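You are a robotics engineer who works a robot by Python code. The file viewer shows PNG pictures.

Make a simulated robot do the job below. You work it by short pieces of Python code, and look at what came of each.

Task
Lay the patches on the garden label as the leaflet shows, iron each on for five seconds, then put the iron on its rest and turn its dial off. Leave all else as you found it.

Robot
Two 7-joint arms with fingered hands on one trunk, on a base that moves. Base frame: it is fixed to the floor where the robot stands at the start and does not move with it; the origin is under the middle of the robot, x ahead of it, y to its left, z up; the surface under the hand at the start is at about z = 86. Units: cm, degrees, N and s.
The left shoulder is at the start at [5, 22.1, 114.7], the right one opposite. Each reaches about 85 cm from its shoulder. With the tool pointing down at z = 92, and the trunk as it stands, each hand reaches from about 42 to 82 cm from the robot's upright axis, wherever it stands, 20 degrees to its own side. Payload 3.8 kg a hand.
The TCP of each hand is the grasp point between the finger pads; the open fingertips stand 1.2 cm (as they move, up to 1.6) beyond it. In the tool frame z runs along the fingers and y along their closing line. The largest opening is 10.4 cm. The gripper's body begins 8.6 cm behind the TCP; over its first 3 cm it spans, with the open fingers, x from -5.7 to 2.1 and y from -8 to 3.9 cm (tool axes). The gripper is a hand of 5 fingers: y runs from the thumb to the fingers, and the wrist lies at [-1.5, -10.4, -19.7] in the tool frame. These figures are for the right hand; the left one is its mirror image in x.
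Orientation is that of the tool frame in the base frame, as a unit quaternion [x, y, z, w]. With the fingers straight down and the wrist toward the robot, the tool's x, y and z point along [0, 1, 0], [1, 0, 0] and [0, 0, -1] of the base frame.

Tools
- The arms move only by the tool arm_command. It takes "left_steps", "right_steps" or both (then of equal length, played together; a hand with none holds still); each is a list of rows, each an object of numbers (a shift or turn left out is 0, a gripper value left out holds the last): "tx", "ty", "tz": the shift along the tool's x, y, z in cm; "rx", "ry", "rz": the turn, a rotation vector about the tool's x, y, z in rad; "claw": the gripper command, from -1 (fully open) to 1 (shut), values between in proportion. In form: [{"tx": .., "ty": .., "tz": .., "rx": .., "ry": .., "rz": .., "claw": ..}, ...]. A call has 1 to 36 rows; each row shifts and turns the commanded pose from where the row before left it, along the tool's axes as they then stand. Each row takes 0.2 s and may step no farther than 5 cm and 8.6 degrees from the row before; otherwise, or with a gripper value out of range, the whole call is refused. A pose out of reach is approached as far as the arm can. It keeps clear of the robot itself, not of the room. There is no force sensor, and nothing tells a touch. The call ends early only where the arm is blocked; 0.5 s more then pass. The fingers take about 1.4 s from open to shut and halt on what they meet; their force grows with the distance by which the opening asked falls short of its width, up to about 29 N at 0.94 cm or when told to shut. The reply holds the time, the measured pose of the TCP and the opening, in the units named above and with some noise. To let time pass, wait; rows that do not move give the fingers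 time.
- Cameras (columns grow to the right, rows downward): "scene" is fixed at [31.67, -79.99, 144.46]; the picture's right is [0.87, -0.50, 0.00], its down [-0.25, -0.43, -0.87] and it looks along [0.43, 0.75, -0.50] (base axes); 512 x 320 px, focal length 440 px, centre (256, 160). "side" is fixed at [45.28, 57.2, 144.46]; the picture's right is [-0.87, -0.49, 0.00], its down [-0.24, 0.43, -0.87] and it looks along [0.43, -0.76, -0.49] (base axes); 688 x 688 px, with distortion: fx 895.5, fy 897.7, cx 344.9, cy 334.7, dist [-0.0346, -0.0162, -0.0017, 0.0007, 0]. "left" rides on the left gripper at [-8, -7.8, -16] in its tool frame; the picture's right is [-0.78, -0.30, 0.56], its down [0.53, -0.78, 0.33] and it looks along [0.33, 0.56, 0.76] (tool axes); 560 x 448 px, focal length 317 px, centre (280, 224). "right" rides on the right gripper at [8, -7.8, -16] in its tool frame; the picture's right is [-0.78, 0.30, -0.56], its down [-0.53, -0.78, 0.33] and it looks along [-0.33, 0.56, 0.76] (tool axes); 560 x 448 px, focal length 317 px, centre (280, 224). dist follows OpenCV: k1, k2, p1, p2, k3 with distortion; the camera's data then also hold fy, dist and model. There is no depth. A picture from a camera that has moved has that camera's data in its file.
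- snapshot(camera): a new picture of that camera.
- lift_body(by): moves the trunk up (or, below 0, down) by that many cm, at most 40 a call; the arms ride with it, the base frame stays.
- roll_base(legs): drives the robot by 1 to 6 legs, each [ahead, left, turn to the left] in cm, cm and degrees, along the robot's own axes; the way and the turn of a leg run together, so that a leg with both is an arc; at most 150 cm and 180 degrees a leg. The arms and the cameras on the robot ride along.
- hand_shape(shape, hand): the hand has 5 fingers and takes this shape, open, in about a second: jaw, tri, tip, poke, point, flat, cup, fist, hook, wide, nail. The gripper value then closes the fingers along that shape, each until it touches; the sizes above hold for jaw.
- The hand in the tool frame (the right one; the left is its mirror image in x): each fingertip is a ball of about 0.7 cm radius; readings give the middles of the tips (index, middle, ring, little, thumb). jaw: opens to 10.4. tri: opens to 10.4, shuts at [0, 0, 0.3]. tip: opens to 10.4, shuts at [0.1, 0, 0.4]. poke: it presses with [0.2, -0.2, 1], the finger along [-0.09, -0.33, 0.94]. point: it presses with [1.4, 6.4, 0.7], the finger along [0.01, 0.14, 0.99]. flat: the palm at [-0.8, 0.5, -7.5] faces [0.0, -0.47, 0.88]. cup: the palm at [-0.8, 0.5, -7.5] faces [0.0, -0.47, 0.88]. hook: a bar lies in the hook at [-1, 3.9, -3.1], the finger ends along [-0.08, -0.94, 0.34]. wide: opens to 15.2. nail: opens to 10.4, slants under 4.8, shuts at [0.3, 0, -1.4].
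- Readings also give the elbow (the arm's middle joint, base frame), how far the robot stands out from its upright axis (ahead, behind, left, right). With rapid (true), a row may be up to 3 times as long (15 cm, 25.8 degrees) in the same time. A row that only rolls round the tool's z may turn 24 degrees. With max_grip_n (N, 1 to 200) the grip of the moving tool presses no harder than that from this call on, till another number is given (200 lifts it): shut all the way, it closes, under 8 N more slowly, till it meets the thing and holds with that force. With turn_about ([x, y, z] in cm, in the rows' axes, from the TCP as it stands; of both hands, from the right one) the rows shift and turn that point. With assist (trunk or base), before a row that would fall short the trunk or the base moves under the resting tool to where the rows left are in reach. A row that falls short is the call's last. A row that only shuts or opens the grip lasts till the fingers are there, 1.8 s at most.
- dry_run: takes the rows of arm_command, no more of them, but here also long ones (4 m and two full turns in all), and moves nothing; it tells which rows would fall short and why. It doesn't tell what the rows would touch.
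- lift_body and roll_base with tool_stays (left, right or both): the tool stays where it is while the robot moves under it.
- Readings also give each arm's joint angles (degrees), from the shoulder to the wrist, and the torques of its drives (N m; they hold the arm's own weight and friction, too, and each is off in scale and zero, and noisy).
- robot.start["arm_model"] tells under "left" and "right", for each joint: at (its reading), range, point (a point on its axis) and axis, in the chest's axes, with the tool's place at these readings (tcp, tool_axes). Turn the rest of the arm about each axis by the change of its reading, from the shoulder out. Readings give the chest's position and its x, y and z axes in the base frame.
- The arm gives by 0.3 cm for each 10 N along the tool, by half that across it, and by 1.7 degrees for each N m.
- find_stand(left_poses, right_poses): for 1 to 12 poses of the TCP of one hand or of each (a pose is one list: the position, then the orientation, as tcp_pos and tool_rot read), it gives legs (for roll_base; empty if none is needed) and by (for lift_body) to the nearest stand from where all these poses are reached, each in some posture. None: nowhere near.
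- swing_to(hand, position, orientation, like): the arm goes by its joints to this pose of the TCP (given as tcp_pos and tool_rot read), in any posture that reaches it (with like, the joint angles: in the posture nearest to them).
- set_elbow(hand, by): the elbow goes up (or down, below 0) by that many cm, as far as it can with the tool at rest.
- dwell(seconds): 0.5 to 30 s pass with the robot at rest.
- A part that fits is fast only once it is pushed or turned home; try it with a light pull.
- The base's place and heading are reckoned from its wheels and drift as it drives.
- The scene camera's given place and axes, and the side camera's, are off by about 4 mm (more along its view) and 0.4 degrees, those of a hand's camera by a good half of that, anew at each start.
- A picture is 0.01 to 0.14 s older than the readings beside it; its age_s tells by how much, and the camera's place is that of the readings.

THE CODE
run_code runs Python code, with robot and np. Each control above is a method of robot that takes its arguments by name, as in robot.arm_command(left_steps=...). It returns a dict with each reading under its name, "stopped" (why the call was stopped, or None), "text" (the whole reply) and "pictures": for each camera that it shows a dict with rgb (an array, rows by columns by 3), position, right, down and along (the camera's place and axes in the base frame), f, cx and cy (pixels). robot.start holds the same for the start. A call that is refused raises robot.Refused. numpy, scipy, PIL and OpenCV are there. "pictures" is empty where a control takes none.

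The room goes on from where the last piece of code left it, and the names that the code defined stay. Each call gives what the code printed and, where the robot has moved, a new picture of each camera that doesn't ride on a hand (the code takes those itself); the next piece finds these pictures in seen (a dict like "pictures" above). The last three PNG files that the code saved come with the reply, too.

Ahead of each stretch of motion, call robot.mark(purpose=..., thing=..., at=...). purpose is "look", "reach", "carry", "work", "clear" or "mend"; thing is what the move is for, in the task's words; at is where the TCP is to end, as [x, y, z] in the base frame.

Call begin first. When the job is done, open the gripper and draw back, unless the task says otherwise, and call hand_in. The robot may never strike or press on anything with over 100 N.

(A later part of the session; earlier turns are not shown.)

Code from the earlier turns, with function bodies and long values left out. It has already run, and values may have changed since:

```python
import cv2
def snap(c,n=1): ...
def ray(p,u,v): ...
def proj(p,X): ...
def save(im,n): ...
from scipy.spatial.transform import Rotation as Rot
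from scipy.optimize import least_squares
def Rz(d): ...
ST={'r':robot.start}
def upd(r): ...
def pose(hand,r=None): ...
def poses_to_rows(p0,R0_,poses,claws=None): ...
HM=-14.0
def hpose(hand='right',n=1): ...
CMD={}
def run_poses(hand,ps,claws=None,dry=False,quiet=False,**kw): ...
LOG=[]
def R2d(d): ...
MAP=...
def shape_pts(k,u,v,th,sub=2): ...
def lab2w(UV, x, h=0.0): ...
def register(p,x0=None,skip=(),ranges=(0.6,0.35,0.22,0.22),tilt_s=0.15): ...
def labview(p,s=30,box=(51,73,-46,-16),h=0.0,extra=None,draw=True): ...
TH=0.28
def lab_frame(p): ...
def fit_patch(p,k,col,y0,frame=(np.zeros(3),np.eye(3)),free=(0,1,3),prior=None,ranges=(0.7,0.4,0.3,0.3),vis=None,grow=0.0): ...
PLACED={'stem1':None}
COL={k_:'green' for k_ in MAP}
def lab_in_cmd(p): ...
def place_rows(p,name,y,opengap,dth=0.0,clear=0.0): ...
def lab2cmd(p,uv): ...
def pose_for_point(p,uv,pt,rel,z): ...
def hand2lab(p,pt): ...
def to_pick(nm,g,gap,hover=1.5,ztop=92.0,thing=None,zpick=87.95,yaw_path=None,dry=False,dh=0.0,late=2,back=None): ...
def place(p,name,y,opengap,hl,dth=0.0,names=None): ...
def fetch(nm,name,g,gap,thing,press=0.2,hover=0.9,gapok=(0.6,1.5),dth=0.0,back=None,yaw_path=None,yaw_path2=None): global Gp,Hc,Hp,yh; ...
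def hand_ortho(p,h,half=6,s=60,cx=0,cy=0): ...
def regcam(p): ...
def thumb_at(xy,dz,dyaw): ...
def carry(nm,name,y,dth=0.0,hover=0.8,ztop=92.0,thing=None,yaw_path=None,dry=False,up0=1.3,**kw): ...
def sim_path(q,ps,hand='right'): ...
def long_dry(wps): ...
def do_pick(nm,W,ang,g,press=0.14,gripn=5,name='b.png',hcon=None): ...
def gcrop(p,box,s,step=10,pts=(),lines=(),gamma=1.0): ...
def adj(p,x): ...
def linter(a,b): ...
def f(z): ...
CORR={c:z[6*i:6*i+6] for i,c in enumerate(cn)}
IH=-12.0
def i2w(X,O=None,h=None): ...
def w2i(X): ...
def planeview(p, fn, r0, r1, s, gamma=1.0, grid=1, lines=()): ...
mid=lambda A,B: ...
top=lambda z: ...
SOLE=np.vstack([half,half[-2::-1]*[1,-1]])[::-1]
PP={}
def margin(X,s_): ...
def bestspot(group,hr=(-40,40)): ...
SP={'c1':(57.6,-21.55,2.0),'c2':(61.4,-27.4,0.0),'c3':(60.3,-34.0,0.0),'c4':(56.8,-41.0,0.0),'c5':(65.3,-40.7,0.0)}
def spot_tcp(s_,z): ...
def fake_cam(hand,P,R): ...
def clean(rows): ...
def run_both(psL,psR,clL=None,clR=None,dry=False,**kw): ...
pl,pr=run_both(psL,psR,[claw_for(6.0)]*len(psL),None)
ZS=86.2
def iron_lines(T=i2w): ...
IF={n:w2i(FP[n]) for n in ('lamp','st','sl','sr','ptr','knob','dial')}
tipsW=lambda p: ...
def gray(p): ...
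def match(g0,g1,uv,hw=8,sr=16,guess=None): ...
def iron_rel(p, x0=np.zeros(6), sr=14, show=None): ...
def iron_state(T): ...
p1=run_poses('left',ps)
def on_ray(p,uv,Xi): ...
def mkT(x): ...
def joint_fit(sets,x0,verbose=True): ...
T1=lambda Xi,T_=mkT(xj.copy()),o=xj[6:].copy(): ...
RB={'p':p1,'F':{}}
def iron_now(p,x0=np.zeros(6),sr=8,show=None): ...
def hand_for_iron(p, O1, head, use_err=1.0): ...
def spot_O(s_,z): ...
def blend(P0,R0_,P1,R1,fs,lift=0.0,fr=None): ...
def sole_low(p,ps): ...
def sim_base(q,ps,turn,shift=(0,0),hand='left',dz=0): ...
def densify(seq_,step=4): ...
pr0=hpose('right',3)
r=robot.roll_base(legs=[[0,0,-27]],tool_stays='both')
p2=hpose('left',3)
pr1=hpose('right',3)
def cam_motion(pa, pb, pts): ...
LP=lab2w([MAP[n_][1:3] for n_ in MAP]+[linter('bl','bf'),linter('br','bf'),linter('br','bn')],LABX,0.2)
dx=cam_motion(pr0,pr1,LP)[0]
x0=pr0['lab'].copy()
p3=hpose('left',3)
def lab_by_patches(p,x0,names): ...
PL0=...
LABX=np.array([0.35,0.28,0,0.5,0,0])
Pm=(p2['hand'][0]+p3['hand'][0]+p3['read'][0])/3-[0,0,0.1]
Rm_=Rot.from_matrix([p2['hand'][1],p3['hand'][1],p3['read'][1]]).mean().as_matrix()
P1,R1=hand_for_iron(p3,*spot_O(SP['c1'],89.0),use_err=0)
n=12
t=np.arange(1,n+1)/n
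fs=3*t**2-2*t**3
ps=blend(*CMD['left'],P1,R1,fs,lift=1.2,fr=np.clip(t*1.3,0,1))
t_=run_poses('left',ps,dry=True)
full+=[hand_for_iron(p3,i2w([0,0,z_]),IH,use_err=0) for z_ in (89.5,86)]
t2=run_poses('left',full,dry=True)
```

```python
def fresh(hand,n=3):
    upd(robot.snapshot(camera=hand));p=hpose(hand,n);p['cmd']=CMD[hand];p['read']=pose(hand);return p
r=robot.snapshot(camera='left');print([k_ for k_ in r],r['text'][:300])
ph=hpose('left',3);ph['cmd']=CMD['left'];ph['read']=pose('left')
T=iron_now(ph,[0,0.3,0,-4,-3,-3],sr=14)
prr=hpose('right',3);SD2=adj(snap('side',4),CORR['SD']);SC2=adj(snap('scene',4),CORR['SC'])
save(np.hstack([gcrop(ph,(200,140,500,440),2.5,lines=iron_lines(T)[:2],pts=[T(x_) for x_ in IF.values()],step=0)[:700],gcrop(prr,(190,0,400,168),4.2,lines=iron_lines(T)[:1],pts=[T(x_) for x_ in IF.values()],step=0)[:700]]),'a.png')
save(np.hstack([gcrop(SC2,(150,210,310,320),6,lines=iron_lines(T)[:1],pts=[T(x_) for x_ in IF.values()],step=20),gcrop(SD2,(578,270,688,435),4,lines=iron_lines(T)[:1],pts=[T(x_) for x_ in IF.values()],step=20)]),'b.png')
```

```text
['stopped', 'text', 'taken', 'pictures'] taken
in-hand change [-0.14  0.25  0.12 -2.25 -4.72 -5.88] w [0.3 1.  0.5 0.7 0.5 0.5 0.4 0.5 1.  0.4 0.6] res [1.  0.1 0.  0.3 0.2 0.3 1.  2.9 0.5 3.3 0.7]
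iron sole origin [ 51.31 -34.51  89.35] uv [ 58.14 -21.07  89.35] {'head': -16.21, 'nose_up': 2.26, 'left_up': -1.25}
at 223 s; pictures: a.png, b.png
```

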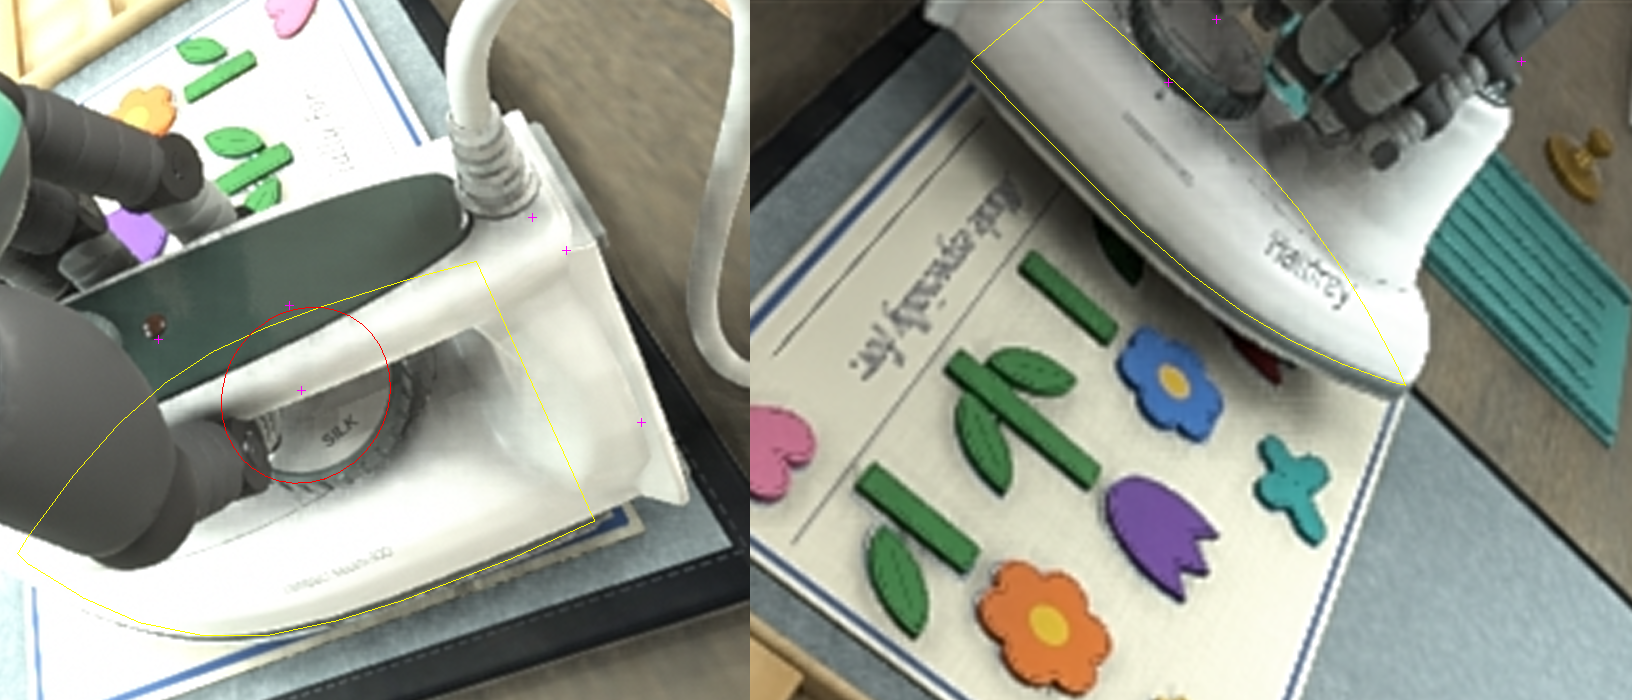

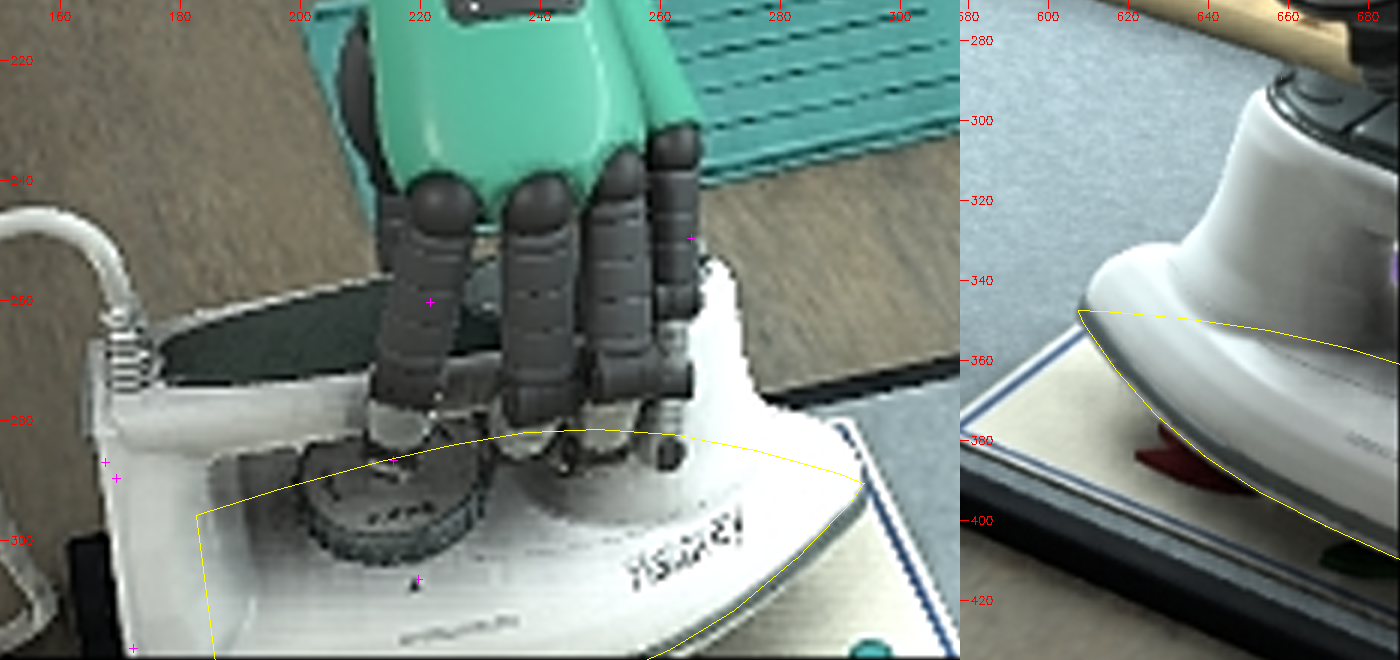

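```python
def gray(p):
    if 'bp' not in p:
        g=np.log(cv2.cvtColor(p['rgb'],cv2.COLOR_RGB2GRAY).astype(np.float32)+12);d=cv2.GaussianBlur(g,(0,0),0.6)-cv2.GaussianBlur(g,(0,0),2.0)
        p['bp']=(d/(np.sqrt(cv2.GaussianBlur(d*d,(0,0),2.5))+0.012)).astype(np.float32)
    return p['bp']
def iron_now(p,x0=np.zeros(6),sr=8,show=None,verbose=True):
    ref=RB['p'];g0,g1=gray(ref),gray(p);C=ref['hand'][0];A=Rz(IH)
    mv=lambda x,X:(X-C)@Rot.from_rotvec(A@np.radians(x[3:])).as_matrix().T+C+A@x[:3]
    F=list(RB['F'].values());X=np.array([f_[1] for f_ in F]);x=np.array(x0,float)
    for it in range(3):
        M=[match(g0,g1,f_[0],hw=f_[2],sr=(sr,4,2)[it],guess=g_) for f_,g_ in zip(F,proj(ref,mv(x,X)))];V=np.array([m[0] for m in M]);w=np.array([np.clip((m[1]-0.3)/0.35,0,1) for m in M])
        s=least_squares(lambda y:np.r_[((proj(ref,mv(y,X))-V)*w[:,None]).ravel()/0.4,y[:3]/0.25,y[3:]/5],x,loss='cauchy');x=s.x
    Ph,Rh=p['hand'];P0_,R0h=ref['hand'];T0=RB['T']
    T=lambda Xi:((mv(x,T0(Xi))-P0_)@R0h)@Rh.T+Ph
    p['iron']=T;p['ix']=x;p['V']=V;p['Xw']=((mv(x,X)-P0_)@R0h)@Rh.T+Ph;p['w']=w
    if verbose: print('in-hand',np.round(x,2),'w',np.round(w,1),'res',np.round(np.linalg.norm(proj(ref,mv(x,X))-V,axis=1),1))
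    O,A_,d=iron_state(T);print('iron sole origin',np.round(O,2),'uv',np.round(Rz(-HM)@O,2),d)
    if show:
        a=[]
        for pp,U in ((ref,[f_[0] for f_ in F]),(p,V)):
            im=gcrop(pp,(230,150,500,400),2.8,step=0,gamma=1.5)
            for u_ in U: cv2.drawMarker(im,tuple(np.round((np.array(u_)-[230,150])*2.8).astype(int)),(255,0,0),cv2.MARKER_CROSS,9,1)
            a.append(im)
        save(np.hstack(a),show)
    return T
print(list(RB['F']))
iron_now(p3,p3['ix']);T=iron_now(ph,ph['ix'],show='a.png')
save(np.hstack([gcrop(prr,(225,0,370,110),6,step=10,gamma=1.5),gcrop(SC2,(195,265,305,320),6,step=10,gamma=2.0).repeat(2,0)]),'b.png')
```

```text
['lamp', 'htr', 'hbl', 'silk', 'txt1', 'txt2', 'foot', 'sleeve', 'inlay', 'solecorner', 'dialrim']
in-hand [ 0.17  0.03  0.05 -1.04 -3.25 -0.96] w [1.  1.  1.  1.  1.  1.  1.  1.  1.  1.  0.9] res [0.3 0.3 0.3 0.2 0.1 0.  0.2 0.2 0.3 0.8 0.4]
iron sole origin [ 65.11 -12.18  90.49] uv [66.12  3.93 90.49] {'head': -12.57, 'nose_up': 6.1, 'left_up': 7.48}
in-hand [-0.14  0.26  0.16 -2.29 -4.63 -5.91] w [1.  0.9 0.6 1.  1.  1.  0.9 0.9 1.  0.5 0.9] res [1.  0.2 0.3 0.3 0.1 0.  0.3 2.  0.4 2.3 1.3]
iron sole origin [ 51.31 -34.5   89.39] uv [ 58.13 -21.06  89.39] {'head': -16.24, 'nose_up': 2.18, 'left_up': -1.3}
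at 223 s; pictures: a.png, b.png
```

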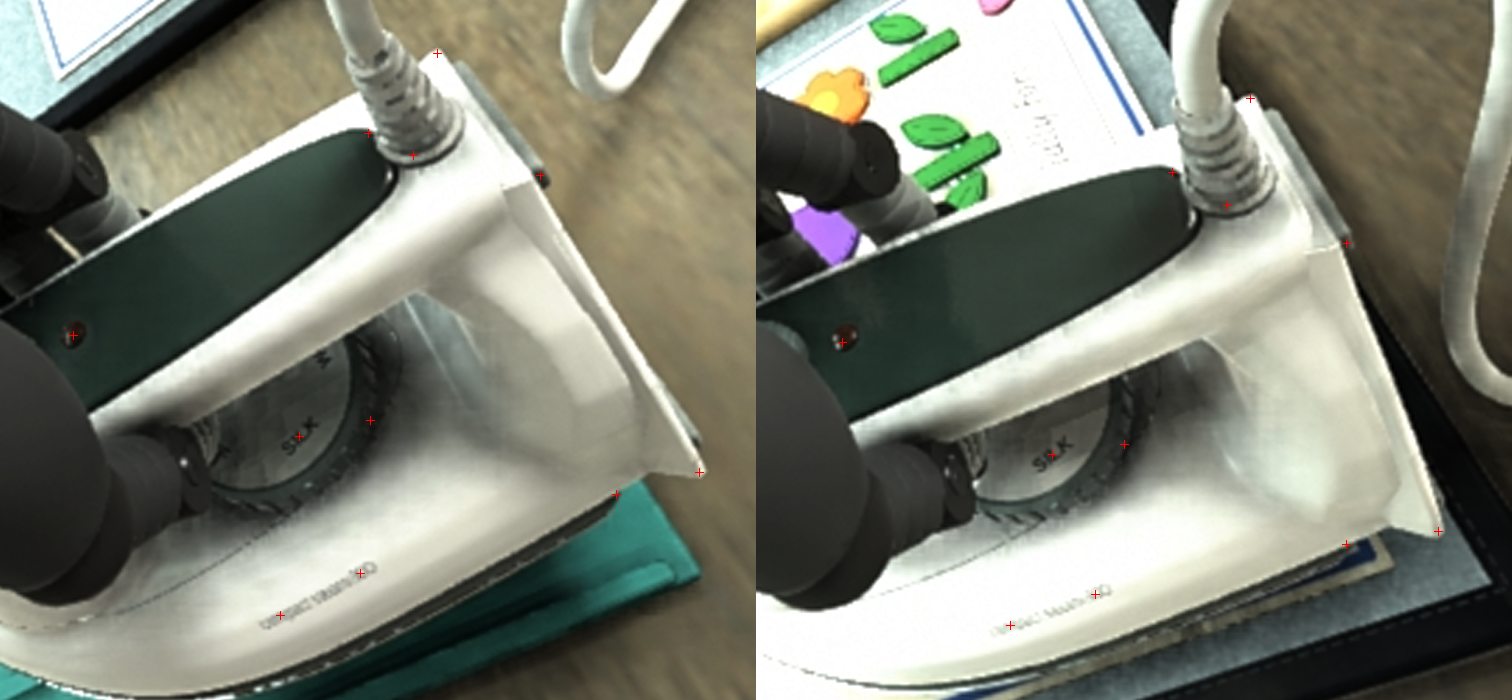

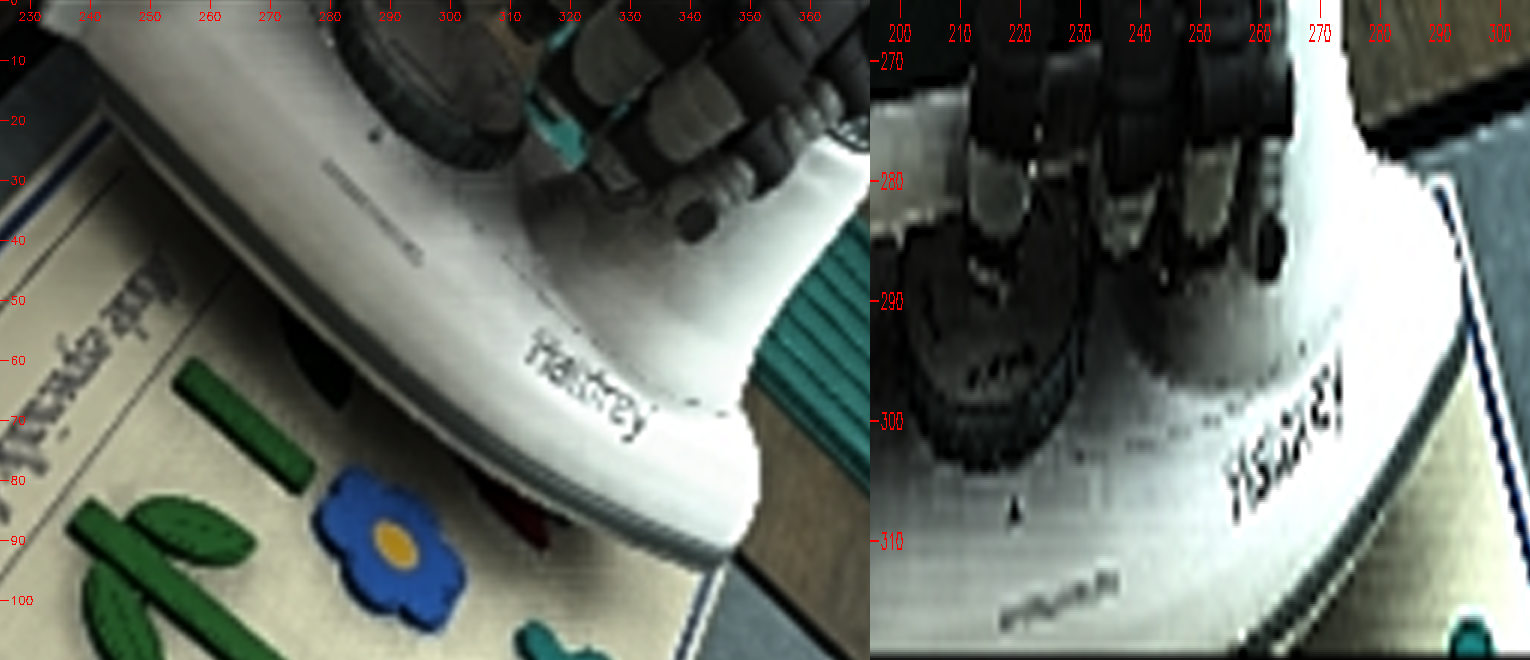

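```python
def rebase(p):
    F={}
    for (n_,f_),v_,Xw in zip(RB['F'].items(),p['V'],p['Xw']):
        d=ray(p,*v_);o=np.array(p['position']);F[n_]=(v_,o+d*((Xw-o)@d),f_[2])
    RB.update(p=p,F=F,T=p['iron']);p['ix']=np.zeros(6)
RB0=dict(RB);rebase(ph)
DV=0.15
def spot_O(s_,z):
    W=lab2w([[s_[0],s_[1]+DV]],LABX)[0];W[2]=z;return W,HM+LABX[3]+s_[2]
def lrun(ps,claws=None,**kw):
    p0,R0_=CMD['left'];rows=clean(poses_to_rows(p0,R0_,ps,claws))
    r=robot.arm_command(left_steps=rows,**kw);upd(r);CMD['left']=ps[-1]
    first=r['pictures'].get('left')
    a=snap('left',1);snap('left',1);p=hpose('left',2);p['cmd']=ps[-1];p['read']=pose('left');LOG.append(('left',p));P,R=p['hand']
    print(f"t={r['clock']} stopped={r['stopped']} cmd {ps[-1][0]} err cam {P-ps[-1][0]} read {p['read'][0]-ps[-1][0]} rot {np.degrees(Rot.from_matrix(R@ps[-1][1].T).as_rotvec())} gap {p['gap']} tips {p['tips'][[0,1,2,4]].ravel()} tq {r['left_joint torques']}")
    p['first']=a;return p
def views(p,name='a.png'):
    global prr
    T=p['iron'];prr=hpose('right',2)
    save(np.hstack([gcrop(p,(200,140,500,440),2.3,lines=iron_lines(T)[:2],step=0,gamma=1.4)[:680],gcrop(prr,(170,0,390,200),3.4,lines=iron_lines(T)[:1],pts=[T(IF['ptr'])],step=0)[:680]]),name)
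P1,R1=hand_for_iron(ph,*spot_O(SP['c1'],88.35))
ps=blend(*CMD['left'],P1,R1,[0.1,0.35,0.65,0.9,1.0],fr=[0.2,0.5,0.8,1,1]);print(sole_low(ph,ps))
p4=lrun(ps);iron_now(p4);views(p4)
```

```text
[88.72 88.55 88.33 88.11 88.  ]
t=224.6 stopped=None cmd [ 51.796 -35.324  94.795] err cam [0.084 0.092 0.238] read [0.114 0.164 0.195] rot [-0.12   0.212 -0.073] gap 2.03 tips [-0.5   1.35  0.31  1.14  0.73  0.35  2.63  1.53 -0.1   0.02 -1.33  0.17] tq [12.62, 7.15, 11.45, 1.39, 1.41, 0.76, 0.0]
in-hand [-0.11 -0.04  0.3  -2.89  2.27 -2.34] w [0.  0.  0.5 0.  0.1 1.  0.6 0.  0.  0.  0. ] res [2.7 1.8 0.2 3.  2.5 0.  0.1 2.5 2.4 1.5 2.2]
iron sole origin [ 50.37 -34.8   88.6 ] uv [ 57.29 -21.58  88.6 ] {'head': -13.59, 'nose_up': -2.29, 'left_up': -3.61}
at 225 s; pictures: scene, side, a.png
```

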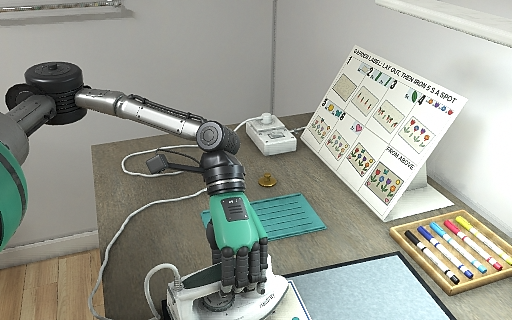

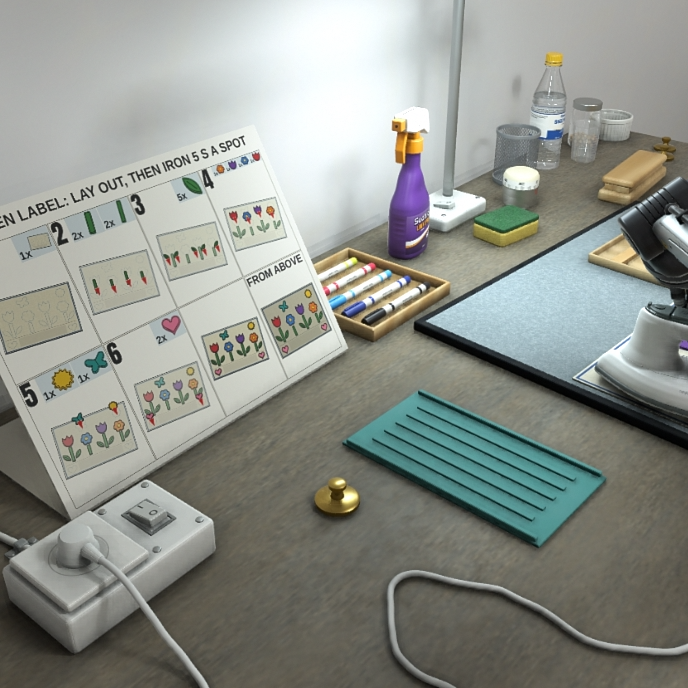

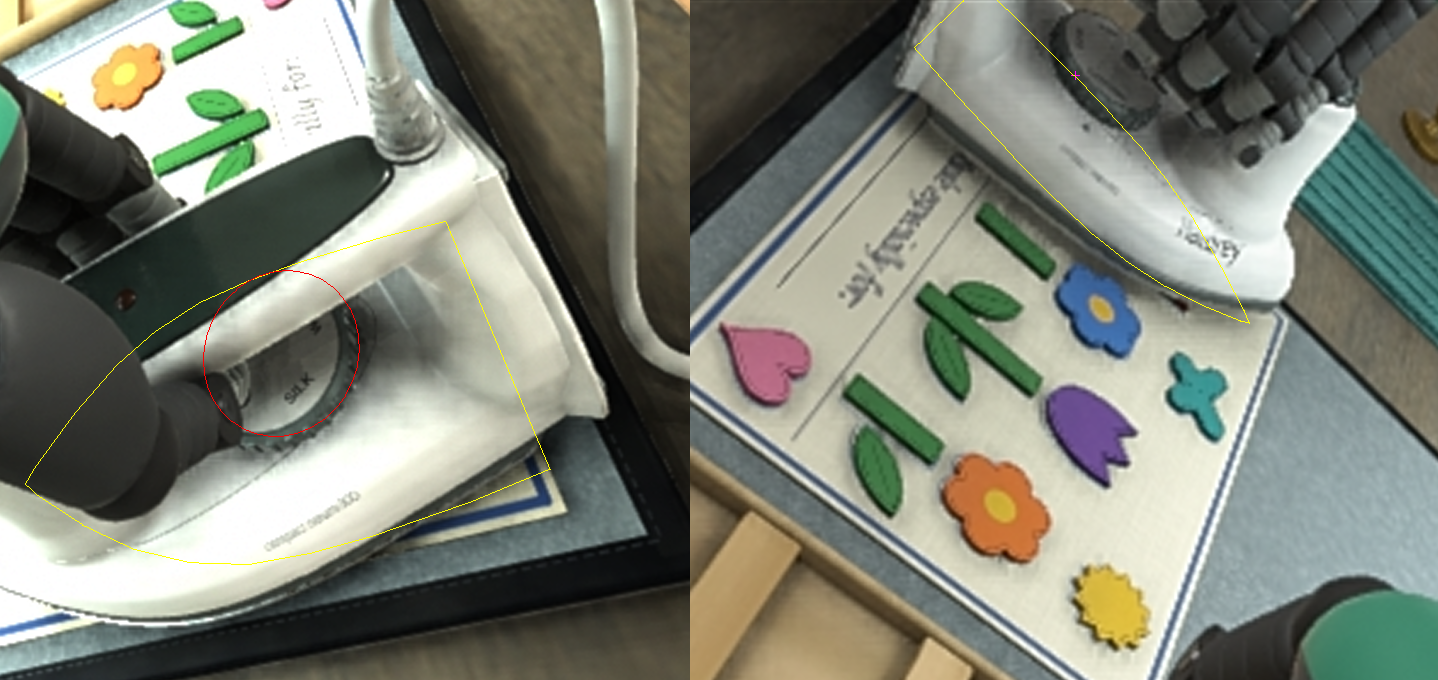

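```python
RB1=dict(RB)
def iron_find(p,refs=None,show=None):
    import io,contextlib
    best=None
    for rb in (refs or REFS):
        RB.update(rb)
        for x0 in ([0,0,0,0,0,0],[0,0,0,2,0,6],[0,0,0,-2,0,-6],[0,0,0,3,-3,10],[0,0,0,0,3,0],[0,0,0,0,-3,0]):
            with contextlib.redirect_stdout(io.StringIO()): iron_now(p,np.array(x0,float),sr=9)
            e=np.linalg.norm(proj(p,p['Xw'])-p['V'],axis=1);sc=(p['w']/(1+e**2)).sum()
            if best is None or sc>best[0]: best=(sc,rb,p['ix'].copy())
            if sc>9: break
        if best[0]>9: break
    RB.update(best[1]);print('score',round(best[0],1));return iron_now(p,best[2],sr=3,show=show)
REFS=[RB1,RB0]
T=iron_find(p4,show='b.png');views(p4)
SD2=adj(snap('side',3),CORR['SD']);SC2=adj(snap('scene',3),CORR['SC'])
save(np.hstack([gcrop(SC2,(150,210,310,320),6,lines=iron_lines(T)[:1],pts=[T(x_) for x_ in IF.values()],step=20),gcrop(SD2,(578,280,688,445),4,lines=iron_lines(T)[:1],pts=[T(x_) for x_ in IF.values()],step=20)]),'c.png')
print(np.round(T(np.c_[SOLE,np.full(len(SOLE),ZS)])@Rz(HM),2))
```

```text
score 6.6
in-hand [ 0.31  0.07  0.2  -0.76 -7.12  2.93] w [1.  0.5 1.  1.  1.  1.  0.4 1.  1.  1.  0.2] res [0.3 2.9 0.  0.  0.1 0.2 2.  1.5 0.1 2.2 0.6]
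iron sole origin [ 51.31 -34.62  88.25] uv [ 58.17 -21.18  88.25] {'head': -2.47, 'nose_up': 1.13, 'left_up': 2.0}
[[ 53.86 -26.09  88.01]
 [ 56.08 -25.94  88.05]
 [ 59.07 -25.59  88.1 ]
 [ 61.04 -25.24  88.14]
 [ 62.98 -24.74  88.18]
 [ 64.84 -23.9   88.23]
 [ 66.64 -22.72  88.3 ]
 [ 68.36 -21.14  88.38]
 [ 70.02 -19.27  88.47]
 [ 70.41 -18.68  88.5 ]
 [ 69.82 -18.29  88.51]
 [ 67.56 -17.22  88.52]
 [ 65.36 -16.45  88.52]
 [ 63.24 -16.07  88.51]
 [ 61.19 -16.02  88.49]
 [ 59.21 -16.33  88.45]
 [ 57.26 -16.77  88.41]
 [ 54.37 -17.62  88.34]
 [ 52.28 -18.35  88.29]]
at 225 s; pictures: b.png, a.png, c.png
```

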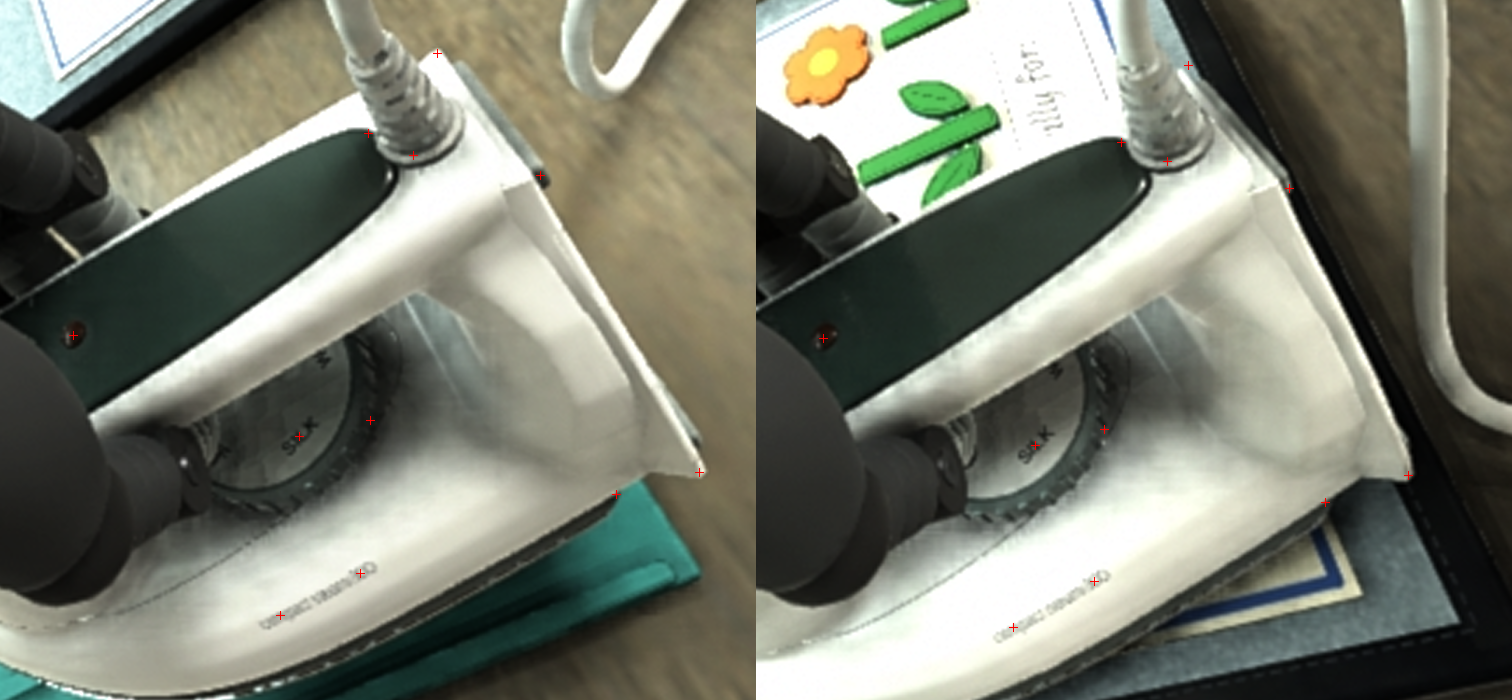

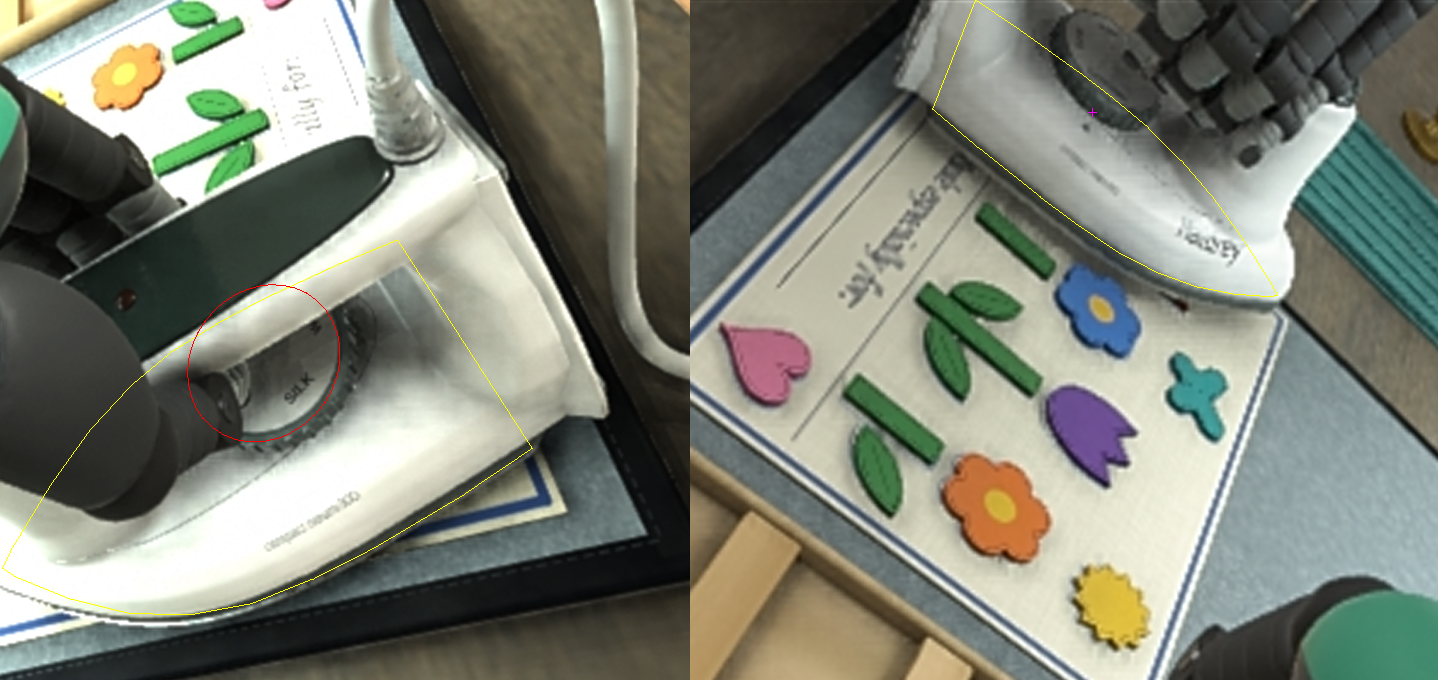

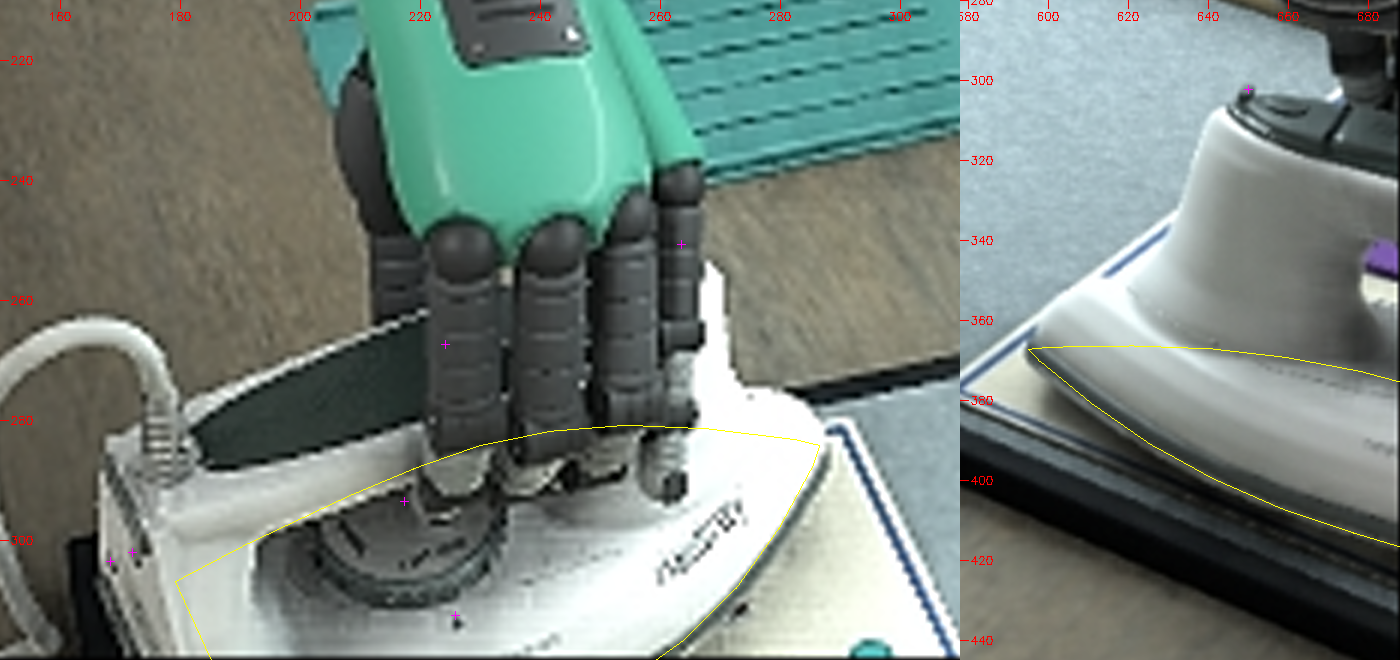

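```python
def cover(p,dv=-0.15):
    O,A_,d=iron_state(p['iron']);uv=Rz(-HM)@O;c=lab2w([[60,-30]],LABX)[0];L=np.array([60,-30])+R2d(-HM-LABX[3])@(O-c)[:2]+[0,dv]
    s_=np.array([L[0],L[1],d['head']-HM-LABX[3]]);print('spot',np.round(s_,2),{k_:(round(float(margin(X,s_).min()),1),round(float(margin(X,s_).max()),1)) for k_,X in PP.items() if margin(X,s_).max()>0});return s_
cover(p4)
rebase(p4);REFS=[dict(RB),RB0,RB1]
s1=(57.6,-21.65,5.0)
Pa,Ra=hand_for_iron(p4,*spot_O(s1,88.45));Pb=Pa-[0,0,1.15]
ps=blend(*CMD['left'],Pa,Ra,[0.4,0.85,1.0])+[(Pa-[0,0,0.45],Ra),(Pa-[0,0,0.9],Ra),(Pb,Ra)]
print(sole_low(p4,ps))
robot.mark(purpose='work',thing='red flower, its stem, two leaves and a heart',at=[float(x) for x in Pb])
p5=lrun(ps);T=iron_find(p5);cover(p5);views(p5)
SD2=adj(snap('side',3),CORR['SD']);SC2=adj(snap('scene',3),CORR['SC'])
save(np.hstack([gcrop(SC2,(150,210,310,320),6,lines=iron_lines(T)[:1],pts=[T(x_) for x_ in IF.values()],step=20),gcrop(SD2,(578,280,688,445),4,step=20)]),'c.png')
```

```text
spot [ 57.9  -21.57  11.03] {'stem1': (3.1, 4.4), 'leaf1': (1.4, 3.6), 'leaf2': (1.2, 4.0), 'red': (-0.0, 3.9), 'heart1': (0.6, 3.2)}
[87.92 88.12 88.18 87.73 87.28 87.03]
t=226.3 stopped=None cmd [ 51.588 -35.17   93.843] err cam [ 0.05  -0.111  0.393] read [ 0.152 -0.04   0.327] rot [-0.632 -0.115 -0.265] gap 2.06 tips [-0.19  1.3   0.12  1.13  0.58  0.19  2.7   1.13 -0.35 -0.11 -1.4   0.01] tq [9.5, 6.95, 8.19, 1.13, 0.21, 0.29, -0.09]
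score 8.7
in-hand [ 0.22  0.06  0.27  0.57 -0.52  2.5 ] w [1.  0.  1.  1.  1.  1.  1.  1.  1.  1.  0.7] res [0.  2.8 0.1 0.  0.  0.  0.  0.2 0.3 2.3 0.3]
iron sole origin [ 51.3  -34.86  87.71] uv [ 58.21 -21.42  87.71] {'head': -6.17, 'nose_up': 0.91, 'left_up': 0.04}
spot [ 57.94 -21.81   7.33] {'stem1': (3.4, 4.4), 'leaf1': (1.0, 3.3), 'leaf2': (1.6, 4.2), 'red': (0.6, 3.9), 'blue': (-4.2, 0.0), 'heart1': (0.5, 3.2)}
at 226 s; pictures: scene, side, a.png, c.png
```

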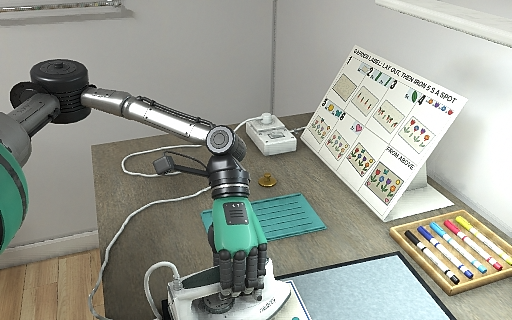

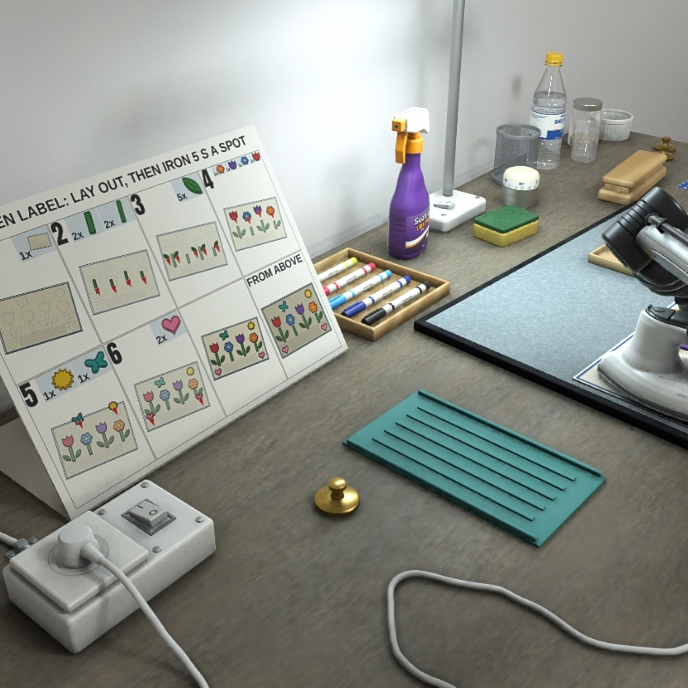

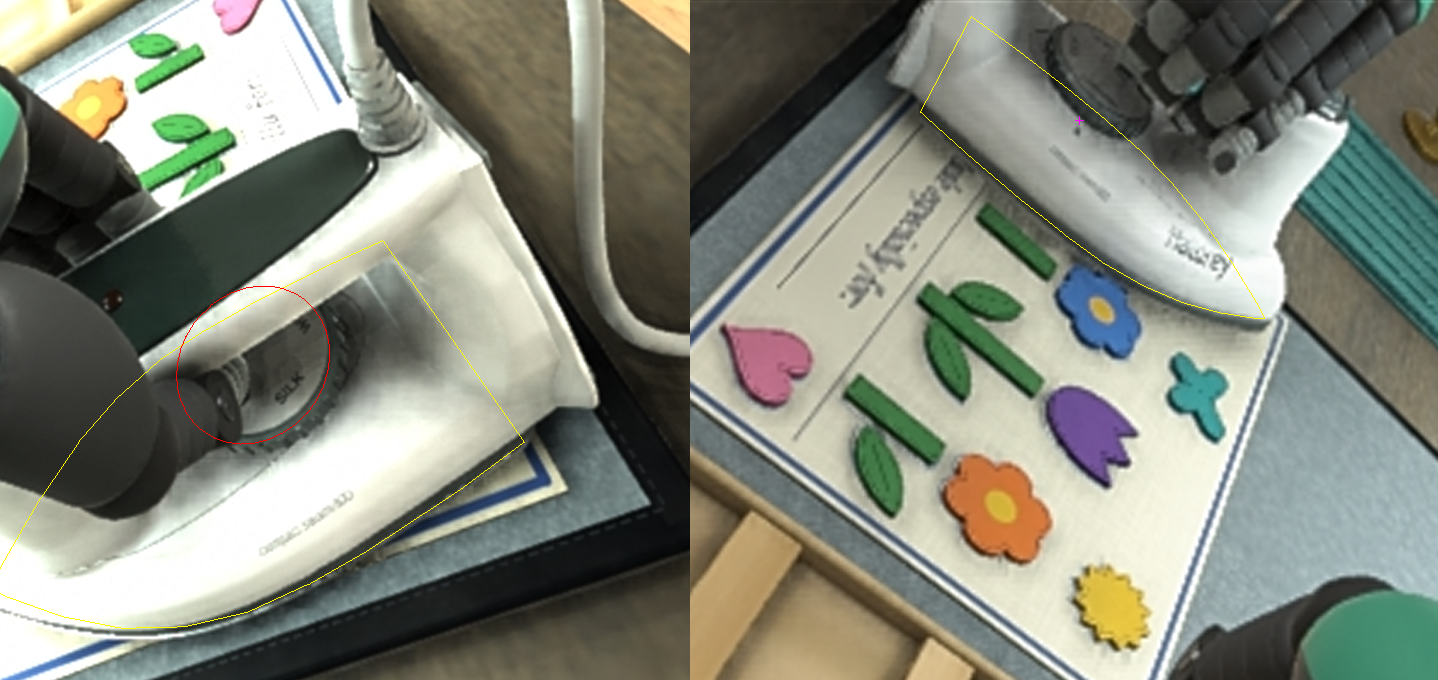

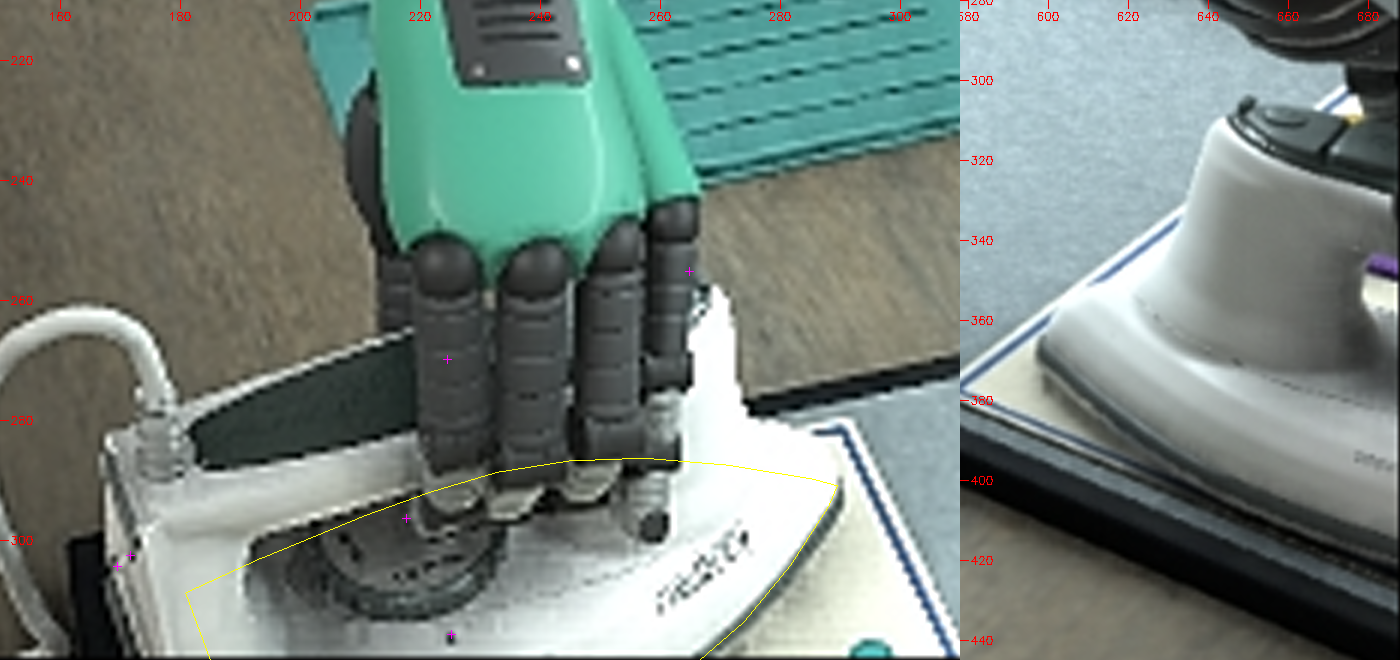

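```python
Pc,Rc=CMD['left']
p6=lrun([(Pc-[0,0,0.22],Rc)]);t0=ST['r']['clock'];iron_find(p6)
lamps=[p6]
r=robot.dwell(seconds=4.4);upd(r);print(r['clock'],r['left_joint torques'])
p7=hpose('left',2);p7['cmd']=CMD['left'];p7['read']=pose('left');iron_find(p7);cover(p7);print(p7['tips'][[0,1,2,4]].ravel())
views(p7)
save(np.hstack([gcrop(p,(230,250,280,300),8,step=0) for p in (p5,p6,p7)]),'b.png')
```

```text
t=227.0 stopped=None cmd [ 51.588 -35.17   93.623] err cam [-0.038 -0.114  0.472] read [0.122 0.05  0.387] rot [-0.634 -0.104 -0.137] gap 2.09 tips [-0.2   1.15  0.1   1.03  0.38  0.06  2.7   1.13 -0.35  0.06 -1.33 -0.03] tq [8.86, 6.96, 7.16, 1.23, 0.06, -0.06, -0.05]
score 9.0
in-hand [ 0.23  0.07  0.37  0.28 -0.36  2.07] w [1. 0. 1. 1. 1. 1. 1. 1. 1. 1. 1.] res [0.2 2.8 0.2 0.  0.3 0.1 0.2 0.1 0.3 2.5 0.3]
iron sole origin [ 51.2  -34.88  87.67] uv [ 58.12 -21.46  87.67] {'head': -6.48, 'nose_up': 0.7, 'left_up': -0.22}
231.4 [9.17, 7.38, 7.92, 0.67, 0.15, 0.04, -0.08]
score 8.9
in-hand [ 0.29  0.12  0.45  1.46 -0.62 -0.9 ] w [1.  0.  0.7 1.  1.  1.  1.  1.  1.  1.  0.5] res [0.  2.2 0.2 0.  0.  0.3 0.2 0.4 0.2 0.1 0.3]
iron sole origin [ 51.38 -34.66  87.72] uv [ 58.24 -21.2   87.72] {'head': -9.47, 'nose_up': 1.22, 'left_up': 1.08}
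spot [ 57.97 -21.59   4.03] {'stem1': (3.6, 4.4), 'leaf1': (1.1, 3.5), 'leaf2': (1.5, 4.0), 'red': (0.8, 3.9), 'blue': (-4.2, 0.0), 'heart1': (0.4, 3.1)}
[-0.29  1.12  0.19  1.02  0.4  -0.04  2.75  1.17 -0.28  0.16 -1.33 -0.04]
at 231 s; pictures: scene, side, a.png, b.png
```

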